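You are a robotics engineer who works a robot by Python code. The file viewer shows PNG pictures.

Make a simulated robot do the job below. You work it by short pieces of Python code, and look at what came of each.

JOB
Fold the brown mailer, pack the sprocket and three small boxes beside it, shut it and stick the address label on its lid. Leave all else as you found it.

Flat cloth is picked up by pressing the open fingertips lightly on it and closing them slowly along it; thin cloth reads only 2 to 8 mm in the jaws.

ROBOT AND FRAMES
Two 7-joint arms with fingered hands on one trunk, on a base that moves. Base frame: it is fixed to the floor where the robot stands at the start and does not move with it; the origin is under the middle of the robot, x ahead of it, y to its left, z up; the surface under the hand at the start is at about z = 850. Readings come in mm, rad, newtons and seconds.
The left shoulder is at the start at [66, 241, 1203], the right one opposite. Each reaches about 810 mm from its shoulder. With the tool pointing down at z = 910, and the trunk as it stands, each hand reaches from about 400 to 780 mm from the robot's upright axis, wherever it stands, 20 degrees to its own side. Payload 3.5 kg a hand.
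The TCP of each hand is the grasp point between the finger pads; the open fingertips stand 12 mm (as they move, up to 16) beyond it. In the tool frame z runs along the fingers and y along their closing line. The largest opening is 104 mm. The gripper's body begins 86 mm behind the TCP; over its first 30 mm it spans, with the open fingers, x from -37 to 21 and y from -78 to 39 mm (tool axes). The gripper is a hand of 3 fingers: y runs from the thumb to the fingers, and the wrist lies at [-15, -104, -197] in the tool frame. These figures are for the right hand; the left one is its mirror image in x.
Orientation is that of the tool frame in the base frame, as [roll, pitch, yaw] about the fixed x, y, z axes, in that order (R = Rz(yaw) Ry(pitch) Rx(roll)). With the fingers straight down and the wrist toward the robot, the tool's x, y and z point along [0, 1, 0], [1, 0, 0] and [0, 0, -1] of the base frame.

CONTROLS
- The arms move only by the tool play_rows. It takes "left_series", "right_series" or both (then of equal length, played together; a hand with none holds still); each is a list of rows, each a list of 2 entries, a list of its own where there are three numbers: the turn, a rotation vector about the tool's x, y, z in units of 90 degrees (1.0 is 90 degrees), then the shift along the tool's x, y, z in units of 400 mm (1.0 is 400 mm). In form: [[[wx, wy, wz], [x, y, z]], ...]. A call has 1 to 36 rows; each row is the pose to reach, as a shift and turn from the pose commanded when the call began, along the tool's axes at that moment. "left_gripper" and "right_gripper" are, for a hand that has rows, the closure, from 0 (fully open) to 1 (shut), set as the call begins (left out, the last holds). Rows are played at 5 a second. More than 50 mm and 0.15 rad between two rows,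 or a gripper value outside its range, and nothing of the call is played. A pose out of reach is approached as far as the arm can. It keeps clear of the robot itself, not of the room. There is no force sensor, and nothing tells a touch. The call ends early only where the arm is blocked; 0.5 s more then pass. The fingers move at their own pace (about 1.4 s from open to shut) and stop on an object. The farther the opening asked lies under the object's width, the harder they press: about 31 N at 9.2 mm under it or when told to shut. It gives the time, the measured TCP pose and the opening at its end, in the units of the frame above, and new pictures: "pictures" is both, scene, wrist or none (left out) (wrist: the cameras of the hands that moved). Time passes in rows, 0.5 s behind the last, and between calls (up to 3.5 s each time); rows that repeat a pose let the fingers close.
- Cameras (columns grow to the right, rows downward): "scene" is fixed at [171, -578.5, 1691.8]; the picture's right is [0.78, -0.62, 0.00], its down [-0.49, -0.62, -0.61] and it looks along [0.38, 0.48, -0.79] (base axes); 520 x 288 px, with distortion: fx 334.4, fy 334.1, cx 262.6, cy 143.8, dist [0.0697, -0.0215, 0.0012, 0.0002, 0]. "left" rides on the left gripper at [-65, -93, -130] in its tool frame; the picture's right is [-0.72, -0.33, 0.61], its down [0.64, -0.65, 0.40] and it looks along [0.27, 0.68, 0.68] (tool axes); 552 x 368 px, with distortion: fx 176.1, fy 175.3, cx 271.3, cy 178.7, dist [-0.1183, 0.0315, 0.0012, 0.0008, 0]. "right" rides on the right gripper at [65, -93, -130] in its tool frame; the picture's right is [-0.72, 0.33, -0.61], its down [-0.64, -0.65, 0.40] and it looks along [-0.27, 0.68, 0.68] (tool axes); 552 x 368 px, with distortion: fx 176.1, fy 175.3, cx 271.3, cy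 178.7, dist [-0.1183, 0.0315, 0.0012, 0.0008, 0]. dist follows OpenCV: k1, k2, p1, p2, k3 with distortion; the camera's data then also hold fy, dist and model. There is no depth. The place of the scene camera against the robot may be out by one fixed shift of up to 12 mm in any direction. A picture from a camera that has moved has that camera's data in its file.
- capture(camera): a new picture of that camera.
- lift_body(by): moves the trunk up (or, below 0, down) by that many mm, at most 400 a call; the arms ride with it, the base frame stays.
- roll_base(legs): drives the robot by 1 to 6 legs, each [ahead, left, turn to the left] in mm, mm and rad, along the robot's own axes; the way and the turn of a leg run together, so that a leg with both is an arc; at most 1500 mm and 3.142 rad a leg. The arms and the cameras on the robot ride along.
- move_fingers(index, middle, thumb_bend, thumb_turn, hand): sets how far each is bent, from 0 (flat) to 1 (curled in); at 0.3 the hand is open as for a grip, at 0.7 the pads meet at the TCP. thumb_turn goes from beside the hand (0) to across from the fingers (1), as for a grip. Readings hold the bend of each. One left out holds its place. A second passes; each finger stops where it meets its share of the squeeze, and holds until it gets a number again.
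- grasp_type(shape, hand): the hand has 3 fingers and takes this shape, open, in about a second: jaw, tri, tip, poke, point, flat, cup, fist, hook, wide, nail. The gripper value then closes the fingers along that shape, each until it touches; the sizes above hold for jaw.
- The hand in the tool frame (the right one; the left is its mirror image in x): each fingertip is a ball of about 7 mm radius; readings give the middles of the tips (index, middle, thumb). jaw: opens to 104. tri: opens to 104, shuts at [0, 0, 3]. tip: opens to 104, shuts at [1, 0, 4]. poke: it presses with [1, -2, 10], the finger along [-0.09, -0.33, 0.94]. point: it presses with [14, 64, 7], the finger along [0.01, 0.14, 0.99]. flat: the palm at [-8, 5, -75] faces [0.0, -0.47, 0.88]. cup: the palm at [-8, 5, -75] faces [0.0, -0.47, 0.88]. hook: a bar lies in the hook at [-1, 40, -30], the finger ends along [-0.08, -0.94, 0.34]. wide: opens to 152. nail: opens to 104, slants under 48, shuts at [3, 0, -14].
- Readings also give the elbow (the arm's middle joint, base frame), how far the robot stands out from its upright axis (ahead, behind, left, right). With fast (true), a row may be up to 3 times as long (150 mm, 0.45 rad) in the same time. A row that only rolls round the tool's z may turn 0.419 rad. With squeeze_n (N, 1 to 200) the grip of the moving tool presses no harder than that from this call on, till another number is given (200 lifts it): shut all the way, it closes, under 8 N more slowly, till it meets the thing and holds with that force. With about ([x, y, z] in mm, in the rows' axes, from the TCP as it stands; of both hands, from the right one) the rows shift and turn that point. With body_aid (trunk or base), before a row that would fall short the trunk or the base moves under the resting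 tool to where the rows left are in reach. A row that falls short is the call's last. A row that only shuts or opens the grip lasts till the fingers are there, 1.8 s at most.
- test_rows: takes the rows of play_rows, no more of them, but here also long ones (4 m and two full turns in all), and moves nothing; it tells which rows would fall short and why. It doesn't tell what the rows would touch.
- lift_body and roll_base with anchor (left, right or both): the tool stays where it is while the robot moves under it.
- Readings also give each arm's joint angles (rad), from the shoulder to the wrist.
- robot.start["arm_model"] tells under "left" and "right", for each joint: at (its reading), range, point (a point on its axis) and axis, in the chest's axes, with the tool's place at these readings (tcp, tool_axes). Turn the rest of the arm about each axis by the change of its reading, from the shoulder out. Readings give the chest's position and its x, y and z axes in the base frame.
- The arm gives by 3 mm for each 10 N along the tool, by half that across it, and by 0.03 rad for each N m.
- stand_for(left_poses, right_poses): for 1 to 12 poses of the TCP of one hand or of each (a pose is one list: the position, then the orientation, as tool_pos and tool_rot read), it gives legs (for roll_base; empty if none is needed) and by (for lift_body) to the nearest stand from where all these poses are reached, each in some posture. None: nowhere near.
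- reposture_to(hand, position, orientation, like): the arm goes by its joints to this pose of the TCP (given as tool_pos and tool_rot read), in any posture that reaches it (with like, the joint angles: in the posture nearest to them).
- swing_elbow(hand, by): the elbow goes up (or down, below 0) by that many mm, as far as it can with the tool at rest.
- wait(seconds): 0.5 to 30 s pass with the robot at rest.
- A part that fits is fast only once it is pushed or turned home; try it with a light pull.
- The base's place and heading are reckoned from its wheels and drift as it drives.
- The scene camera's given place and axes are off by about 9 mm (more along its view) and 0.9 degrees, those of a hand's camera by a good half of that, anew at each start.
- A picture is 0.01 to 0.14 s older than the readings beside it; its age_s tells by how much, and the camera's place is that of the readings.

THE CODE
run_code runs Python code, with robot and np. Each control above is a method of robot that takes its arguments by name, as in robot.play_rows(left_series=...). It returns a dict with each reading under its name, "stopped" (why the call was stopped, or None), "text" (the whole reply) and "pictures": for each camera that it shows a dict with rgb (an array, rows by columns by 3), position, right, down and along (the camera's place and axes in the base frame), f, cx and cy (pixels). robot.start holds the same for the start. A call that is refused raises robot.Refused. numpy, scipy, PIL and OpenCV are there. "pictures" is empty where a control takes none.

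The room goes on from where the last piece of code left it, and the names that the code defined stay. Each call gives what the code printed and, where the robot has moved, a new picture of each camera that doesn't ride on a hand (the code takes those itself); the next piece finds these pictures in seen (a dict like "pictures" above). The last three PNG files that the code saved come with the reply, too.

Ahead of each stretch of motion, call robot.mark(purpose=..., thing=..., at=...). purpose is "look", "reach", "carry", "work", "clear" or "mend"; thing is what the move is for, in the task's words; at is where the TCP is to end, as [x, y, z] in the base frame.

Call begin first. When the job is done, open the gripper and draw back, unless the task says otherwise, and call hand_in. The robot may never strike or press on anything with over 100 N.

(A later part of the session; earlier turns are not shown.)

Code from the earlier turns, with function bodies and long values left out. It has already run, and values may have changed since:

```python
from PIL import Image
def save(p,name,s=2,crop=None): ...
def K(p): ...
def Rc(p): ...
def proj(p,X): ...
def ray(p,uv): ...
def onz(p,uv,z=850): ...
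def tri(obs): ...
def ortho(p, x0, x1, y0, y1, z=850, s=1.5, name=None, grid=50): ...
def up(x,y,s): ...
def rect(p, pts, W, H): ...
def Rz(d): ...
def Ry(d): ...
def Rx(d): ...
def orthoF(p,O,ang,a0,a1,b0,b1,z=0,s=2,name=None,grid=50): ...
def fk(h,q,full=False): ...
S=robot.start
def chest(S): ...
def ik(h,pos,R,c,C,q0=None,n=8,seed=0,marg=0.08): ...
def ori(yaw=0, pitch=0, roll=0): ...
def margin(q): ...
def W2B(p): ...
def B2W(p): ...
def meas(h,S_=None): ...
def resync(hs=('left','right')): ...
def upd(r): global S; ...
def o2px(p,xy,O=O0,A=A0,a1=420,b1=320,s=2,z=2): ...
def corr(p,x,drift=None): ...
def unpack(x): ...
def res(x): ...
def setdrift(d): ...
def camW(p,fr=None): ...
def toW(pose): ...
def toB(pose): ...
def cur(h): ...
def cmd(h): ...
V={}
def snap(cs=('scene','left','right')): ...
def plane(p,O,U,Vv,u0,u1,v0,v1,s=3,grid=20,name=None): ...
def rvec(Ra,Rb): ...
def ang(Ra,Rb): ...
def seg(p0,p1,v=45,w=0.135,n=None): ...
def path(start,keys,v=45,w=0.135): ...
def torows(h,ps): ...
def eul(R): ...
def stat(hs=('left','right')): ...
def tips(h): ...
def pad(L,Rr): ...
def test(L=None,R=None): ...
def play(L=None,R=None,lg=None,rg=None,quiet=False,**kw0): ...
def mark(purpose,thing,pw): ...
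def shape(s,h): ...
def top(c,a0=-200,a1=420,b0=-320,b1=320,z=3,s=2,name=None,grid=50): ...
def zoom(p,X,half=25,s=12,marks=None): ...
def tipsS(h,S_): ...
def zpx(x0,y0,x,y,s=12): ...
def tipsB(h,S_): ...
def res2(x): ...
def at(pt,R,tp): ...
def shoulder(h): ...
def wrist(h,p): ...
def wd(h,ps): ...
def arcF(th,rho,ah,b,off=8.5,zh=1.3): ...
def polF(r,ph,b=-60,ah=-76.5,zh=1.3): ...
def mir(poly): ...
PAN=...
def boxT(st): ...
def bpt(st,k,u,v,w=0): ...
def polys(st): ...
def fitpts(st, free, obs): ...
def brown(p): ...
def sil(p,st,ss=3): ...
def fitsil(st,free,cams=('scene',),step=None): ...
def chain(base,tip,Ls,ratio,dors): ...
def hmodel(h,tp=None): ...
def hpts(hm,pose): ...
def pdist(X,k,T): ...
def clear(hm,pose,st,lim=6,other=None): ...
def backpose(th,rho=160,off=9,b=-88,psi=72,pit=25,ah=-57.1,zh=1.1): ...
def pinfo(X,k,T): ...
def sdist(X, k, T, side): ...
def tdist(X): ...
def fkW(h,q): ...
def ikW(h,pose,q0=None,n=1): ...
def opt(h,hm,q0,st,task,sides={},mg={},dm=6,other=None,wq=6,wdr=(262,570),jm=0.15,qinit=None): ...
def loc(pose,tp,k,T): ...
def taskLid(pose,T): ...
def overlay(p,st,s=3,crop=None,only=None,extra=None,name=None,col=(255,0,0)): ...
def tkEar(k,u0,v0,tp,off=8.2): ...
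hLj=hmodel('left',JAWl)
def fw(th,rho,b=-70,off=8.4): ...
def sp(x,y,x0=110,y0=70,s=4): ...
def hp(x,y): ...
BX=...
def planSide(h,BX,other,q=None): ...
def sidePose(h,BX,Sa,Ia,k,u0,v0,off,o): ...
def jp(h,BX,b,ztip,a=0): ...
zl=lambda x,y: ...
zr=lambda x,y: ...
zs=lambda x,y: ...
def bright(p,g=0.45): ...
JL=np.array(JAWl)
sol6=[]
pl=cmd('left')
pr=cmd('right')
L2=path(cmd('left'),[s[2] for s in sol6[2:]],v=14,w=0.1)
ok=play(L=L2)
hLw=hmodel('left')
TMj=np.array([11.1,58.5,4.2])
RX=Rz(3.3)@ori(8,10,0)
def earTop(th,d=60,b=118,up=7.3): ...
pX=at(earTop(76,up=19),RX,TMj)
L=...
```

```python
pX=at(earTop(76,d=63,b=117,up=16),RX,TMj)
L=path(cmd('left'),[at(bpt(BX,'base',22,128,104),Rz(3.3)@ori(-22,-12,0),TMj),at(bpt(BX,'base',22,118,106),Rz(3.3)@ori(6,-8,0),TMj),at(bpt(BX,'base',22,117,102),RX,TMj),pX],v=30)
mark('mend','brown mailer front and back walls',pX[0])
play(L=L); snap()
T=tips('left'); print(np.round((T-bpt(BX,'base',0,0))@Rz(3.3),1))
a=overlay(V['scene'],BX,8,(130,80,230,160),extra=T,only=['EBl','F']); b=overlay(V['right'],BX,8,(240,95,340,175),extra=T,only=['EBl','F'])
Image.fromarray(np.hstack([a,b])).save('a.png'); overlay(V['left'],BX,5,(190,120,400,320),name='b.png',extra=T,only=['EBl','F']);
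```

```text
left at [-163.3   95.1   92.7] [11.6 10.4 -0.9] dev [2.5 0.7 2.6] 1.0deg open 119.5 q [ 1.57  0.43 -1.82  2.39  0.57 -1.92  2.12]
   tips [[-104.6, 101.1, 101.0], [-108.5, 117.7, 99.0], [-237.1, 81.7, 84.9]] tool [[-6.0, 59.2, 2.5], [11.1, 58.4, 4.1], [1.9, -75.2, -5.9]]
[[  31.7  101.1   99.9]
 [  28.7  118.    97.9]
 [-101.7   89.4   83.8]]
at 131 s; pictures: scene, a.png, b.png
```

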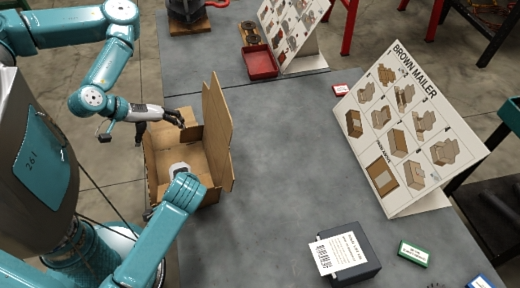

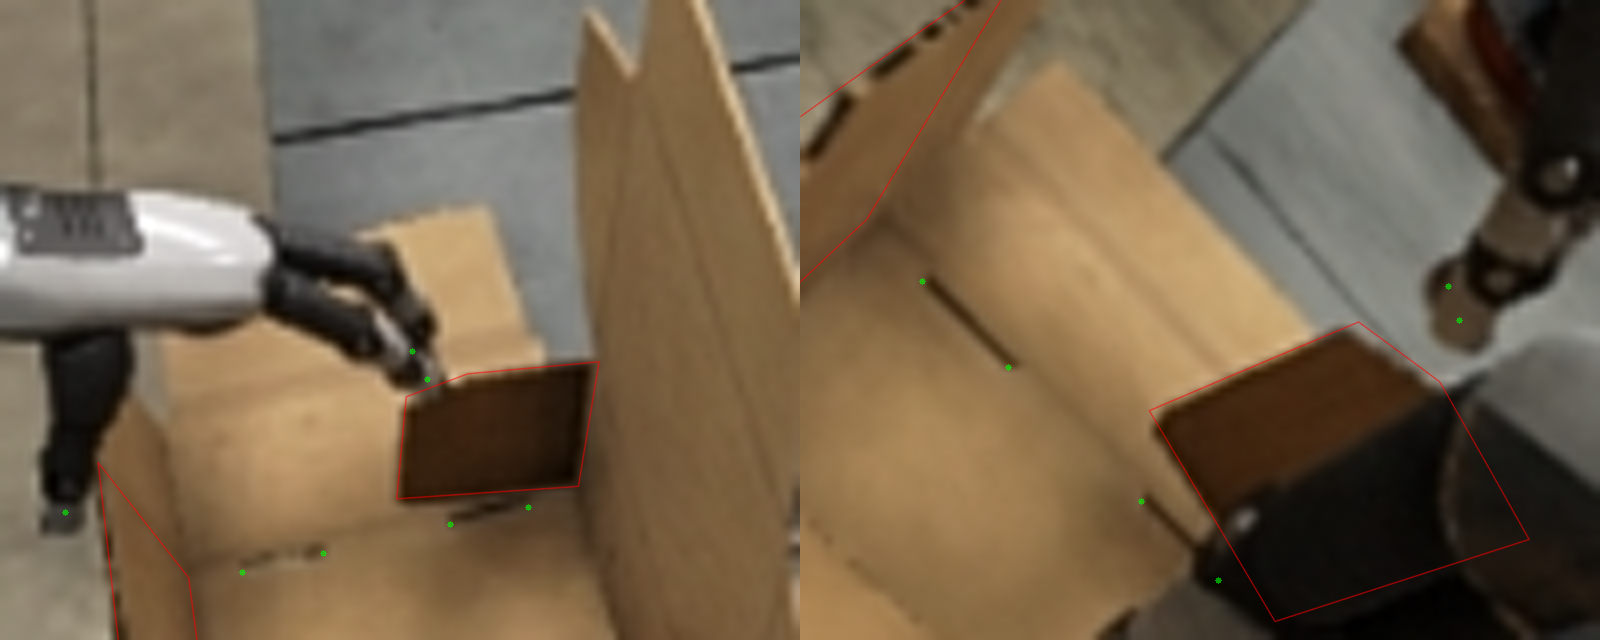

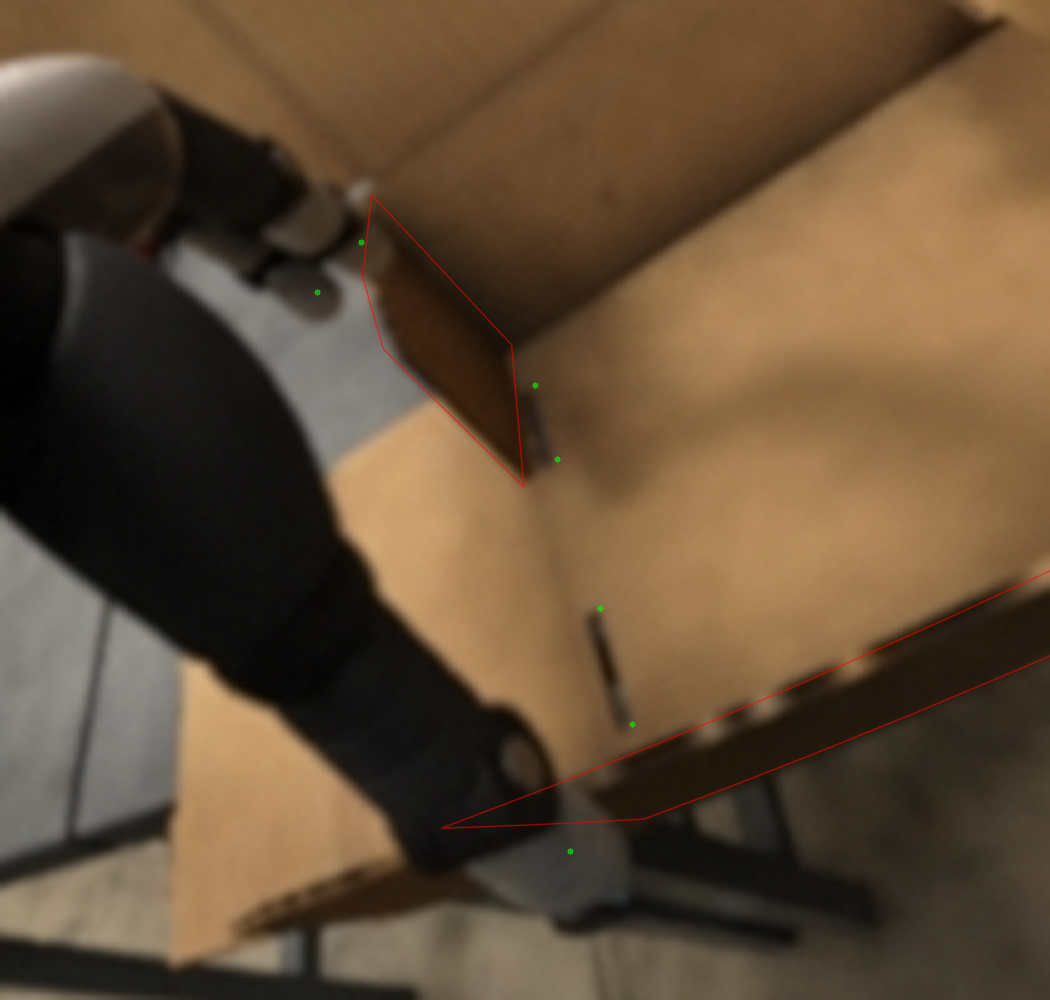

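```python
lc,rc,sc=V['left'],V['right'],V['scene']; zl=lambda x,y: sp(x,y,190,120,5)
obsL=[(lc,'base',-25,111.7,zl(592,614)),(lc,'base',-56,111.7,zl(624,728)),(lc,'base',56,111.7,zl(528,394)),(lc,'base',25,111.7,zl(549,468)),(lc,'EBl',79,187,zl(524,480)),(lc,'EBl',138,187,zl(400,352)),(lc,'EBl',149,165,zl(380,283)),(lc,'EBl',79,115.5,zl(506,350))]
sL=fitpts(BX,['a','b','EBl','B'],obsL)
sS=fitpts(BX,['EBl','B'],[(sc,'EBl',138,187,sp(404,408,130,80,8)),(sc,'EBl',79,187,sp(400,503,130,80,8)),(sc,'EBl',152,115.5,sp(592,362,130,80,8)),(rc,'EBl',138,187,sp(552-7,328-3,240,95,8)),(rc,'EBl',79,187,sp(358-7,425-3,240,95,8))])
print(np.round(bpt(sL,'EBl',142.2,178.5),1),np.round(bpt(sS,'EBl',142.2,178.5),1),np.round(tips('left')[1],1))
```

```text
{'a': -130.5, 'b': 1.4, 'EBl': 94.9, 'B': 77.7} res [-0.1  0.  -0.1  0.2  0.3 -0.6  0.3 -0.5  2.5  1.  -0.6 -0.2 -2.3 -0.4 -0.4 -0.2]
{'EBl': 92.6, 'B': 77.2} res [-0.  -0.3 -0.3  0.5  0.3 -0.1  0.5  0.  -1.2 -0.5]
[-107.7  113.    78.7] [-107.2  112.5   79.1] [-108.5  117.7   99. ]
at 131 s; pictures: none, as the robot has not moved
```

```python
Rb=Rz(3.3); pl=cmd('left'); pr=cmd('right')
p1=pl[0]+[-1,-3.4,-13.5]
def darc(th): 
    f=lambda t: np.array([65.8*np.cos(np.radians(t))-63*np.sin(np.radians(t)),0,65.8*np.sin(np.radians(t))+63*np.cos(np.radians(t))])
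    return Rb@(f(th)-f(77.4))
L=path(pl,[(p1+[0,0,6],pl[1],8),(p1,pl[1],3)]); L+=[L[-1]]+[(p1+darc(t)+[0,0,-0.5],pl[1]) for t in (80,83,86,88.5)]
R=path(pr,[(pr[0]+[0,0,9],pr[1])],v=3)
mark('mend','brown mailer back wall',L[-1][0])
play(L=L,R=R,rg=0.55); snap(); s2=dict(BX); s2.update(B=88,EBl=93)
T=tips('left')
a=overlay(V['scene'],s2,5,(120,70,250,220),extra=T,only=['EBl','F','B','L']); b=overlay(V['left'],s2,3,(190,80,440,330),extra=T,only=['EBl','F','B'])
Image.fromarray(np.hstack([a,b])).save('a.png'); overlay(V['right'],s2,4,(130,100,390,300),name='c.png',only=['EBl','F','B','Sr','Ir']);
```

```text
left at [-177.8   90.5   68.2] [11.6 10.5 -0.7] dev [3.1 0.4 2.6] 1.0deg open 119.5 q [ 1.6   0.36 -1.96  2.38  0.56 -1.9   2.27]
   tips [[-119.1, 96.6, 76.6], [-123.4, 113.5, 76.1], [-251.6, 77.2, 60.2]] tool [[-6.0, 59.2, 2.5], [11.4, 58.4, 2.7], [1.9, -75.2, -5.9]]
right at [-123.2  -97.1   76.5] [93.8  4.5 -1.3] dev [ 0.  -1.7 -2.5] 1.6deg open 47.3 q [ 0.91  0.61 -0.77  1.79  1.49 -1.4  -0.8 ]
   tips [[-131.4, -66.3, 75.1], [-113.5, -66.6, 73.9], [-121.0, -128.7, 70.7]] tool [[6.2, 31.1, 3.7], [-11.6, 29.5, 5.2], [0.0, -32.0, 3.3]]
at 133 s; pictures: scene, a.png, c.png
```

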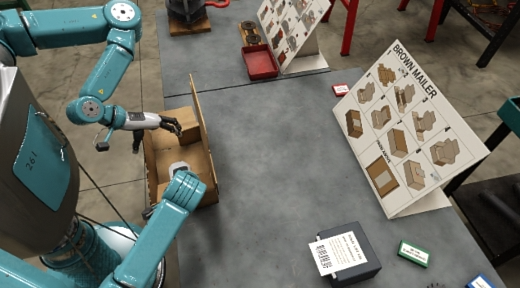

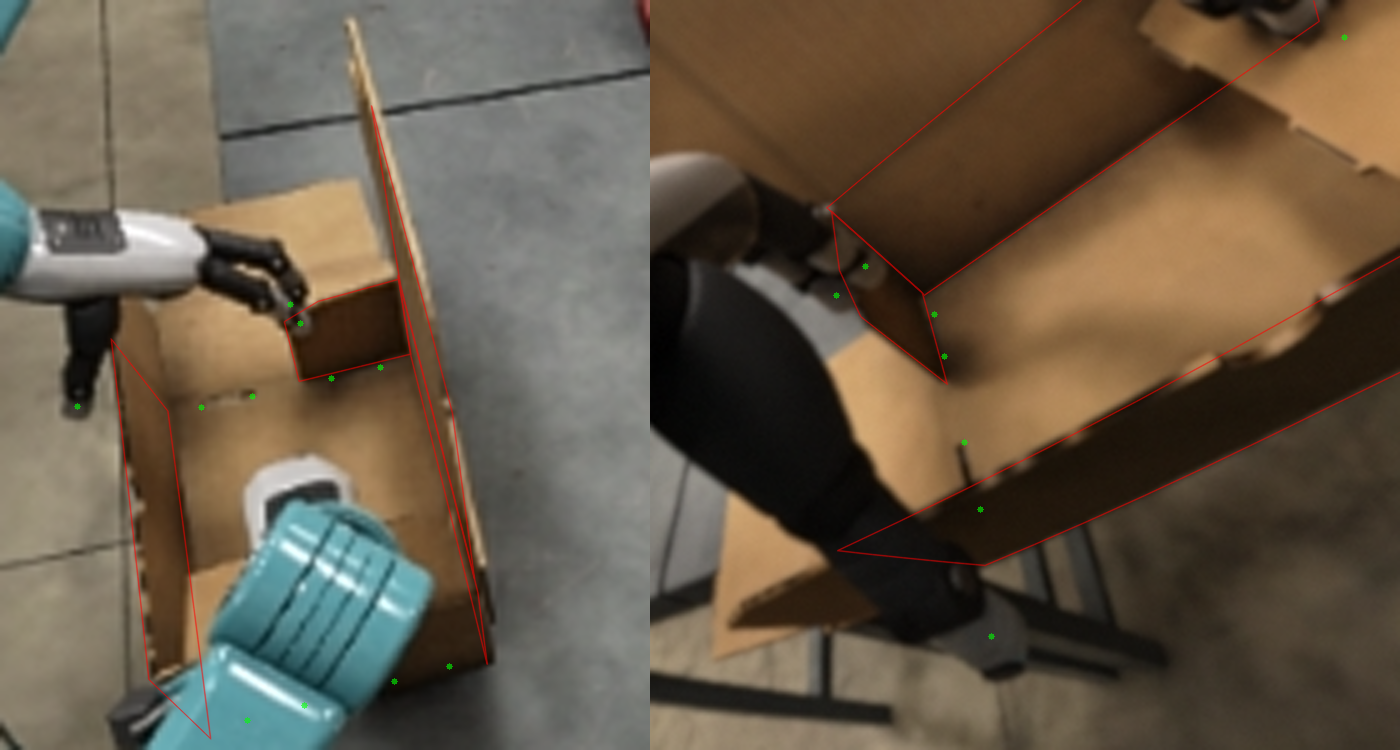

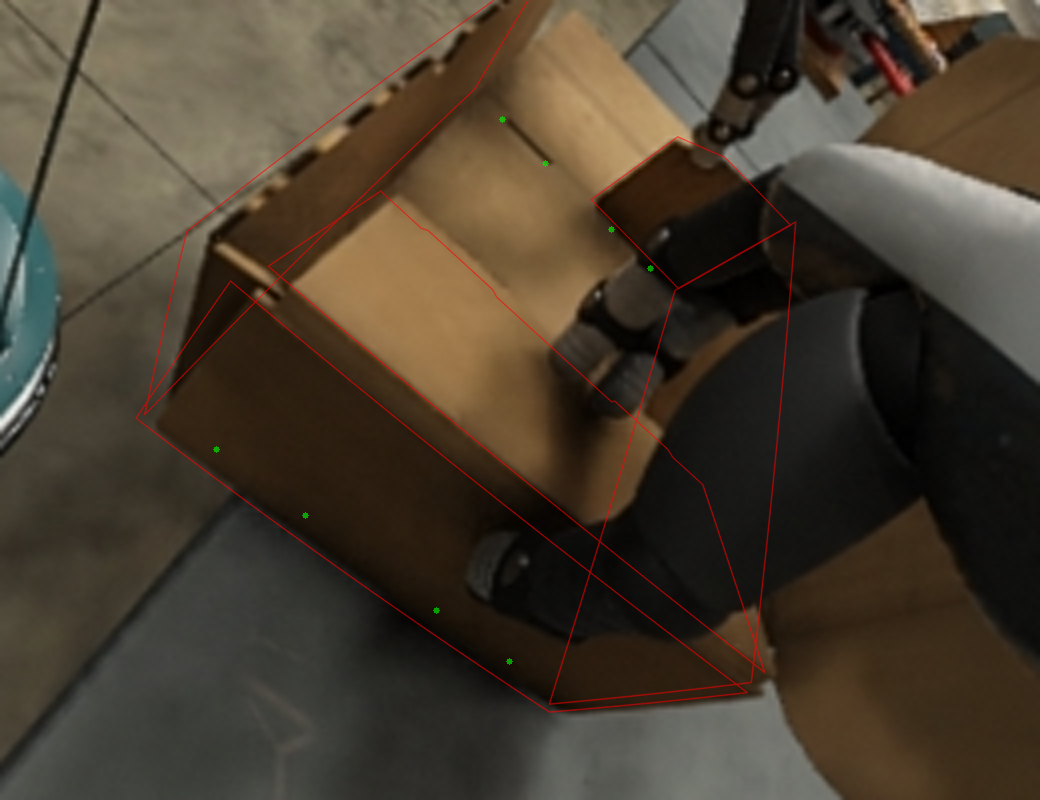

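```python
BX.update(B=88,EBl=93)
for y in (-62,-59,-56,-52):
    hm=hmodel('left',[S['left_fingertips'][0],S['left_fingertips'][1],[0,y,2.5]]); s2=dict(BX); s2['F']=88; print(y,{k:v for k,v in clear(hm,cur('left'),s2,lim=12).items() if 'thb' in k})
mark('mend','brown mailer front wall',cur('left')[0])
upd(robot.move_fingers(thumb_bend=0.33,hand='left')); stat(['left']); snap(); s2=dict(BX); s2.update(F=88)
T=tips('left')
a=overlay(V['scene'],s2,5,(120,70,250,220),extra=T,only=['EBl','F','B','L']); b=overlay(V['left'],s2,3,(190,80,440,330),extra=T,only=['EBl','F','B'])
Image.fromarray(np.hstack([a,b])).save('a.png'); overlay(V['right'],s2,4,(130,100,390,300),name='c.png',only=['EBl','F','B','Sr','Ir']);
```

```text
-62 {'thb-F': 6}
-59 {'thb-F': 4, 'thbTip-F': 12}
-56 {'thb-F': 2, 'thbTip-F': 9}
-52 {'thb-F': 5, 'thbTip-F': 5}
left at [-176.4   90.4   67.3] [11.5 10.3 -0.7] dev [4.4 0.3 1.7] 0.8deg open 96.0 q [ 1.6   0.36 -1.96  2.38  0.56 -1.9   2.26]
   tips [[-117.7, 96.3, 75.5], [-121.9, 113.2, 74.9], [-225.6, 79.7, 54.5]] tool [[-6.0, 59.2, 2.5], [11.4, 58.4, 2.7], [-0.5, -51.8, 3.6]]
at 135 s; pictures: scene, a.png, c.png
```

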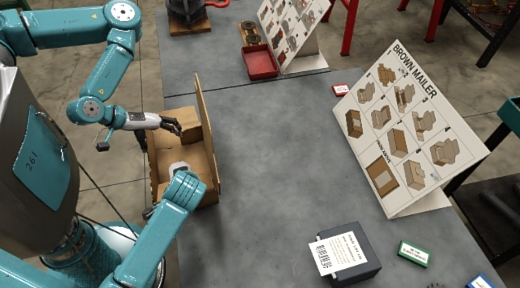

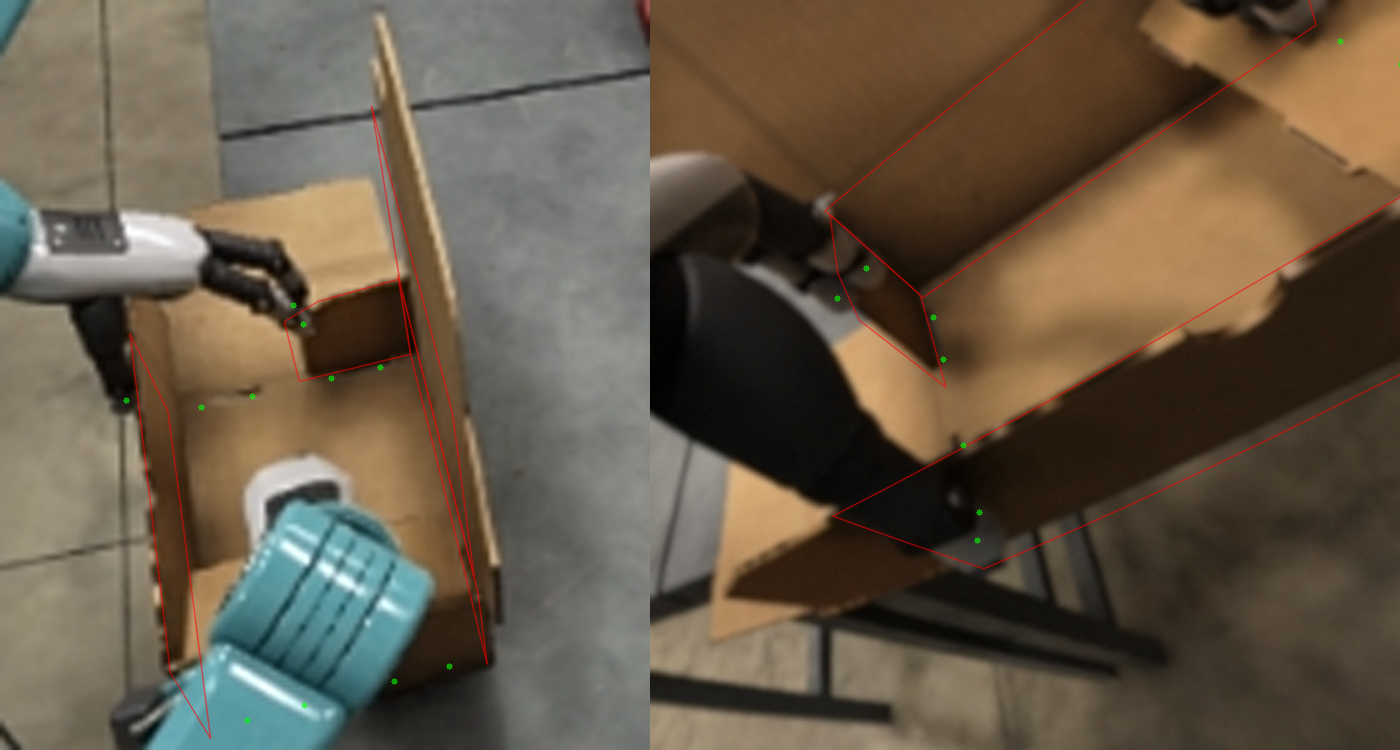

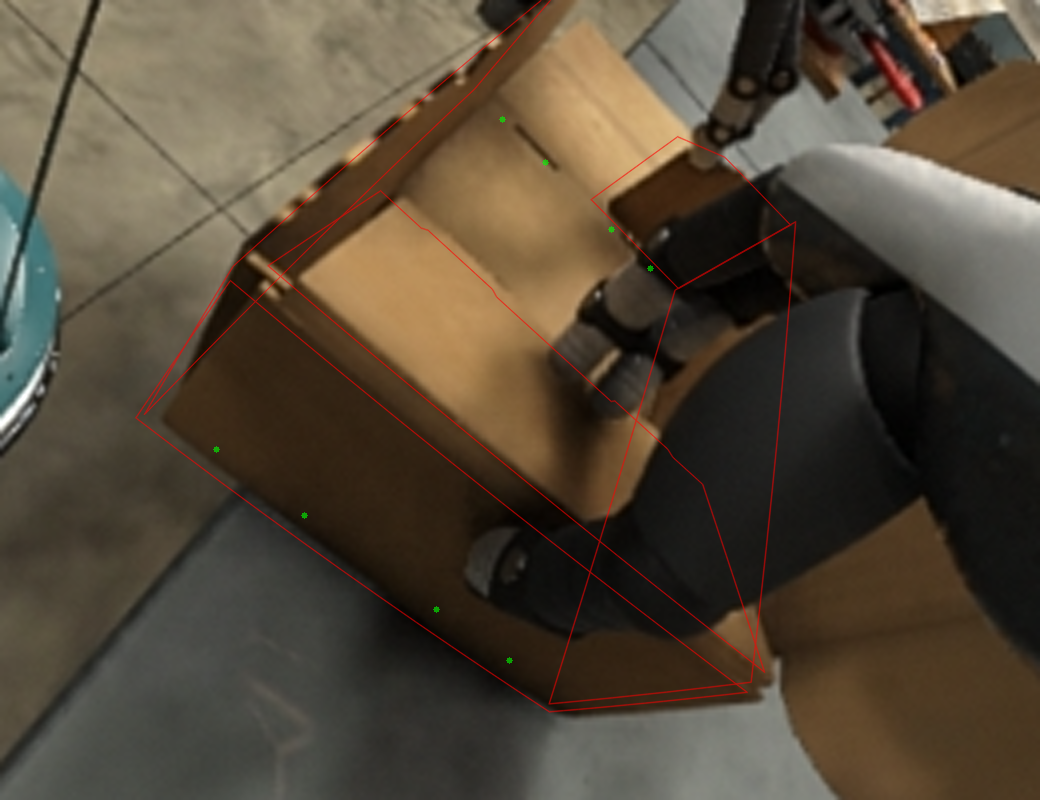

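```python
lc,rc,sc=V['left'],V['right'],V['scene']
overlay(sc,None,8,(135,85,235,215),name='a.png'); overlay(bright(lc,0.7),None,5,(230,60,470,300),name='b.png');
```

```text
at 135 s; pictures: a.png, b.png
```

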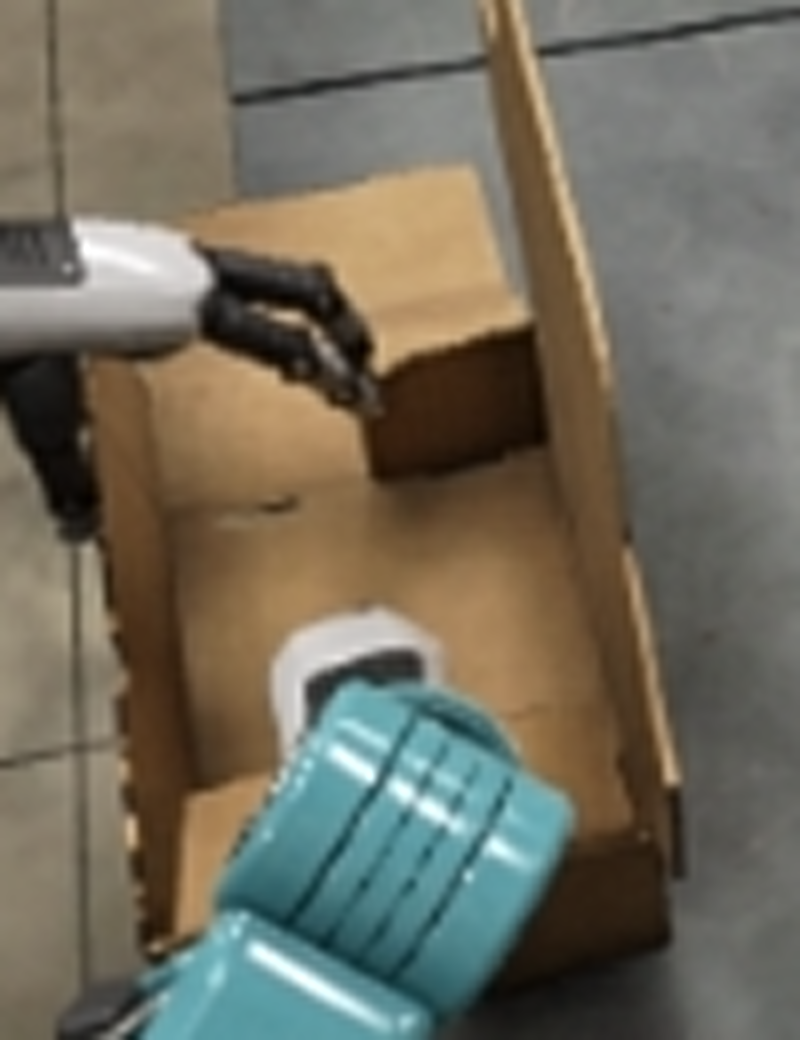

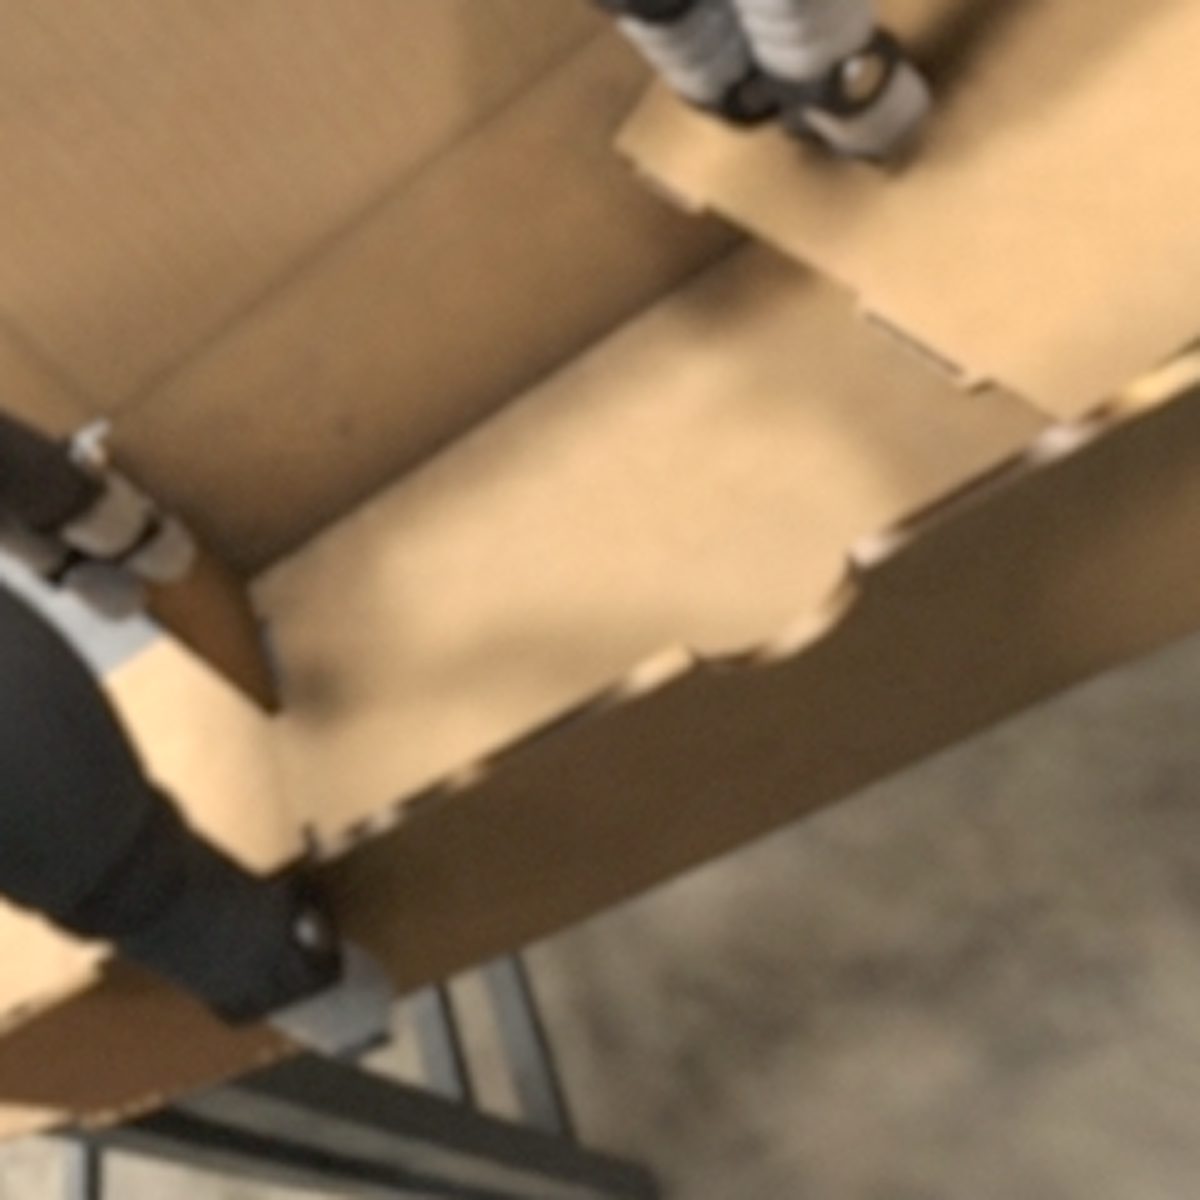

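```python
zs=lambda x,y: sp(x,y,135,85,8); zl=lambda x,y: sp(x,y,230,60,5)
obs=[(sc,'base',-56,111.7,zs(218,523)),(sc,'base',-25,111.7,zs(296,502)),(sc,'Il',70.5,280.3,zs(473,167)),(sc,'EBl',79,187,zs(374,481)),(sc,'EBl',152,115.5,zs(530,324)),(sc,'Sr',77.5,-118,zs(668,940)),(sc,'F',-154.6,-115.8,zs(148,950)),(sc,'Ir',-70.5,-280.3,zs(185,795)),(sc,'Dr',273,-177,zs(675,783)),
(lc,'EBl',79,187,zl(277,714)),(lc,'L',155,107,zl(108,420)),(lc,'F',-154.6,10.5,zl(695,655)),(lc,'F',-154.6,-10.5,zl(855,548)),(lc,'base',-25,111.7,zl(310,825)),(lc,'Ir',70.5,-280.3,zl(615,143))]
s2=fitpts(BX,['a','b','yaw','F','B','EBl','Ir'],obs)
T=boxT(s2); print(np.round(loc(cur('left'),S['left_fingertips'][1],'EBl',T),1),np.round(bpt(s2,'EBl',138,187),1),np.round(tips('left')[1],1))
```

```text
{'a': -125.5, 'b': 1.3, 'yaw': 2.5, 'F': 83.5, 'B': 85.8, 'EBl': 95.0, 'Ir': 95.3} res [ 0.2 -0.1  0.4  0.4 -0.1 -0.4  0.1  0.   1.4 -0.7  0.4  0.  -0.7 -0.2  0.2  0.1  0.4  0.   1.   1.5  0.1  0.1 -0.1 -1.6  0.1  1.5  0.   0.3  0.1 -0.2]
[145.1 188.8  -2.5] [-120.3  110.9   67.7] [-121.9  113.2   74.9]
at 135 s; pictures: none, as the robot has not moved
```

```python
BX=s2
overlay(bright(rc,0.7),None,8,(160,95,340,290),name='a.png');
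```

```text
at 135 s; pictures: a.png
```

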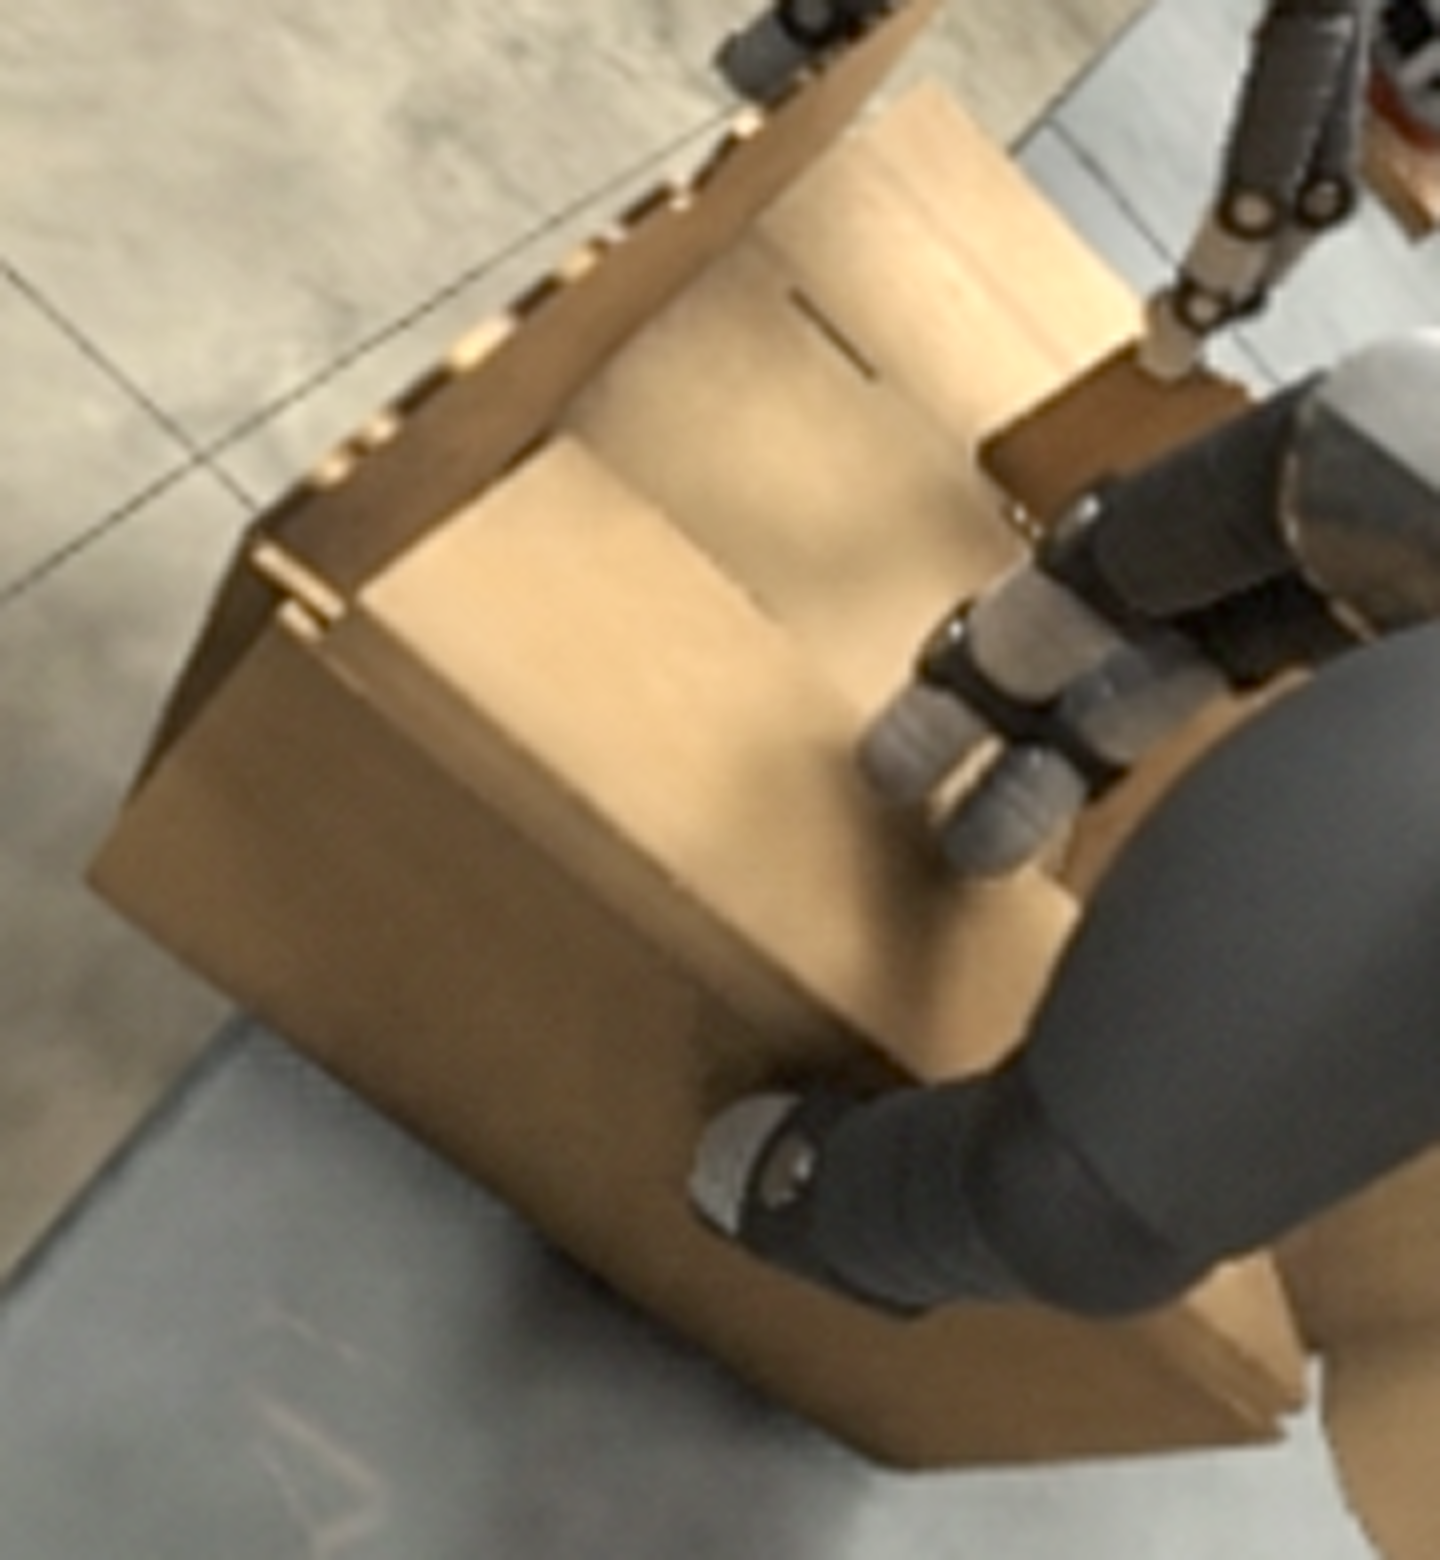

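```python
snap()
print(stat())
print(BX)
```

```text
left at [-176.4   90.4   67.3] [11.5 10.3 -0.7] dev [4.4 0.3 1.7] 0.8deg open 96.0 q [ 1.6   0.36 -1.96  2.38  0.56 -1.9   2.26]
   tips [[-117.7, 96.3, 75.5], [-121.9, 113.2, 74.9], [-225.6, 79.7, 54.5]] tool [[-6.0, 59.2, 2.5], [11.4, 58.4, 2.7], [-0.5, -51.8, 3.6]]
right at [-123.1  -97.1   76.4] [93.8  4.5 -1.3] dev [ 0.1 -1.7 -2.6] 1.6deg open 46.2 q [ 0.91  0.61 -0.77  1.79  1.49 -1.4  -0.8 ]
   tips [[-131.3, -66.3, 75.0], [-114.1, -64.6, 73.7], [-120.9, -128.4, 71.1]] tool [[6.2, 31.1, 3.7], [-11.0, 31.5, 5.4], [0.0, -31.7, 2.8]]
None
{'a': -125.5, 'b': 1.3, 'yaw': 2.5, 'z': 0, 'tilt': 0, 'roll': 0, 'B': 85.8, 'L': 0, 'Dr': 4, 'EBr': 101, 'F': 83.5, 'EFr': 99, 'Sr': 89, 'Pr': 20, 'Ir': 95.3, 'EBl': 95.0}
at 135 s; pictures: none, as the robot has not moved
```

```python
print(PAN)
print(V.keys())
overlay(V['right'],BX,s=3,name='o1.png')
overlay(V['left'],BX,s=3,name='o2.png')
overlay(V['scene'],BX,s=3,name='o3.png')
```

```text
{'base': (None, None, None, [(-76.5, -118), (-76.5, 118), (76.5, 118), (76.5, -118)]), 'F': ('base', (-76.5, 0), (0, 1), [(-76.5, -115.8), (-76.5, 115.8), (-154.6, 115.8), (-154.6, -115.8)]), 'B': ('base', (76.5, 0), (0, -1), [(76.5, -115.8), (76.5, 115.8), (155, 115.8), (155, -115.8)]), 'L': ('B', (155, 0), (0, -1), [(155, -107), (155, 107), (302, 107), (302, -107)]), 'T': ('L', (302, 0), (0, -1), [(302, -103), (302, 103), (358, 101), (370, 95), (374, 83), (374, -83), (370, -95), (358, -101)]), 'EFl': ('F', (0, 115.5), (1, 0), [(-79, 115.5), (-79, 187), (-138, 187), (-149, 165), (-152, 115.5)]), 'EBl': ('B', (0, 115.5), (1, 0), [(79, 115.5), (79, 187), (138, 187), (149, 165), (152, 115.5)]), 'Dl': ('L', (0, 107), (1, 0), [(155.5, 107), (158, 122), (170, 143), (190, 161), (220, 177),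 (273, 177), (297, 107)]), 'Sl': ('base', (0, 118), (1, 0), [(-77.5, 118), (77.5, 118), (77.5, 197), (-77.5, 197)]), 'Pl': ('Sl', (0, 197), (1, 0), [(-74, 197), (74, 197), (74, 205), (-74, 205)]), 'Il': ('Pl', (0, 205), (1, 0), [(-74, 205), (74, 205), (70.5, 280.3), (55, 280.3), (53, 283), (27, 283), (25, 280.3), (-25, 280.3), (-27, 283), (-53, 283), (-55, 280.3), (-70.5, 280.3)]), 'EFr': ('F', (0, -115.5), (-1, 0), [(-79, -115.5), (-79, -187), (-138, -187), (-149, -165), (-152, -115.5)]), 'EBr': ('B', (0, -115.5), (-1, 0), [(79, -115.5), (79, -187), (138, -187), (149, -165), (152, -115.5)]), 'Dr': ('L', (0, -107), (-1, 0), [(155.5, -107), (158, -122), (170, -143), (190, -161), (220, -177), (273, -177), (297, -107)]), 'Sr': ('base', (0, -118), (-1, 0), [(-77.5, -118), (77.5, -118), (77.5, -197), (-77.5, -197)]), 'Pr': ('Sr', (0, -197), (-1, 0), [(-74, -197), (74, -197), (74, -205), (-74, -205)]), 'Ir': ('Pr', (0, -205), (-1, 0), [(-74, -205), (74, -205), (70.5, -280.3), (55, -280.3), (53, -283), (27, -283), (25, -280.3), (-25, -280.3), (-27, -283), (-53, -283), (-55, -280.3), (-70.5, -280.3)])}
dict_keys(['scene', 'left', 'right'])
at 135 s; pictures: o1.png, o2.png, o3.png
```

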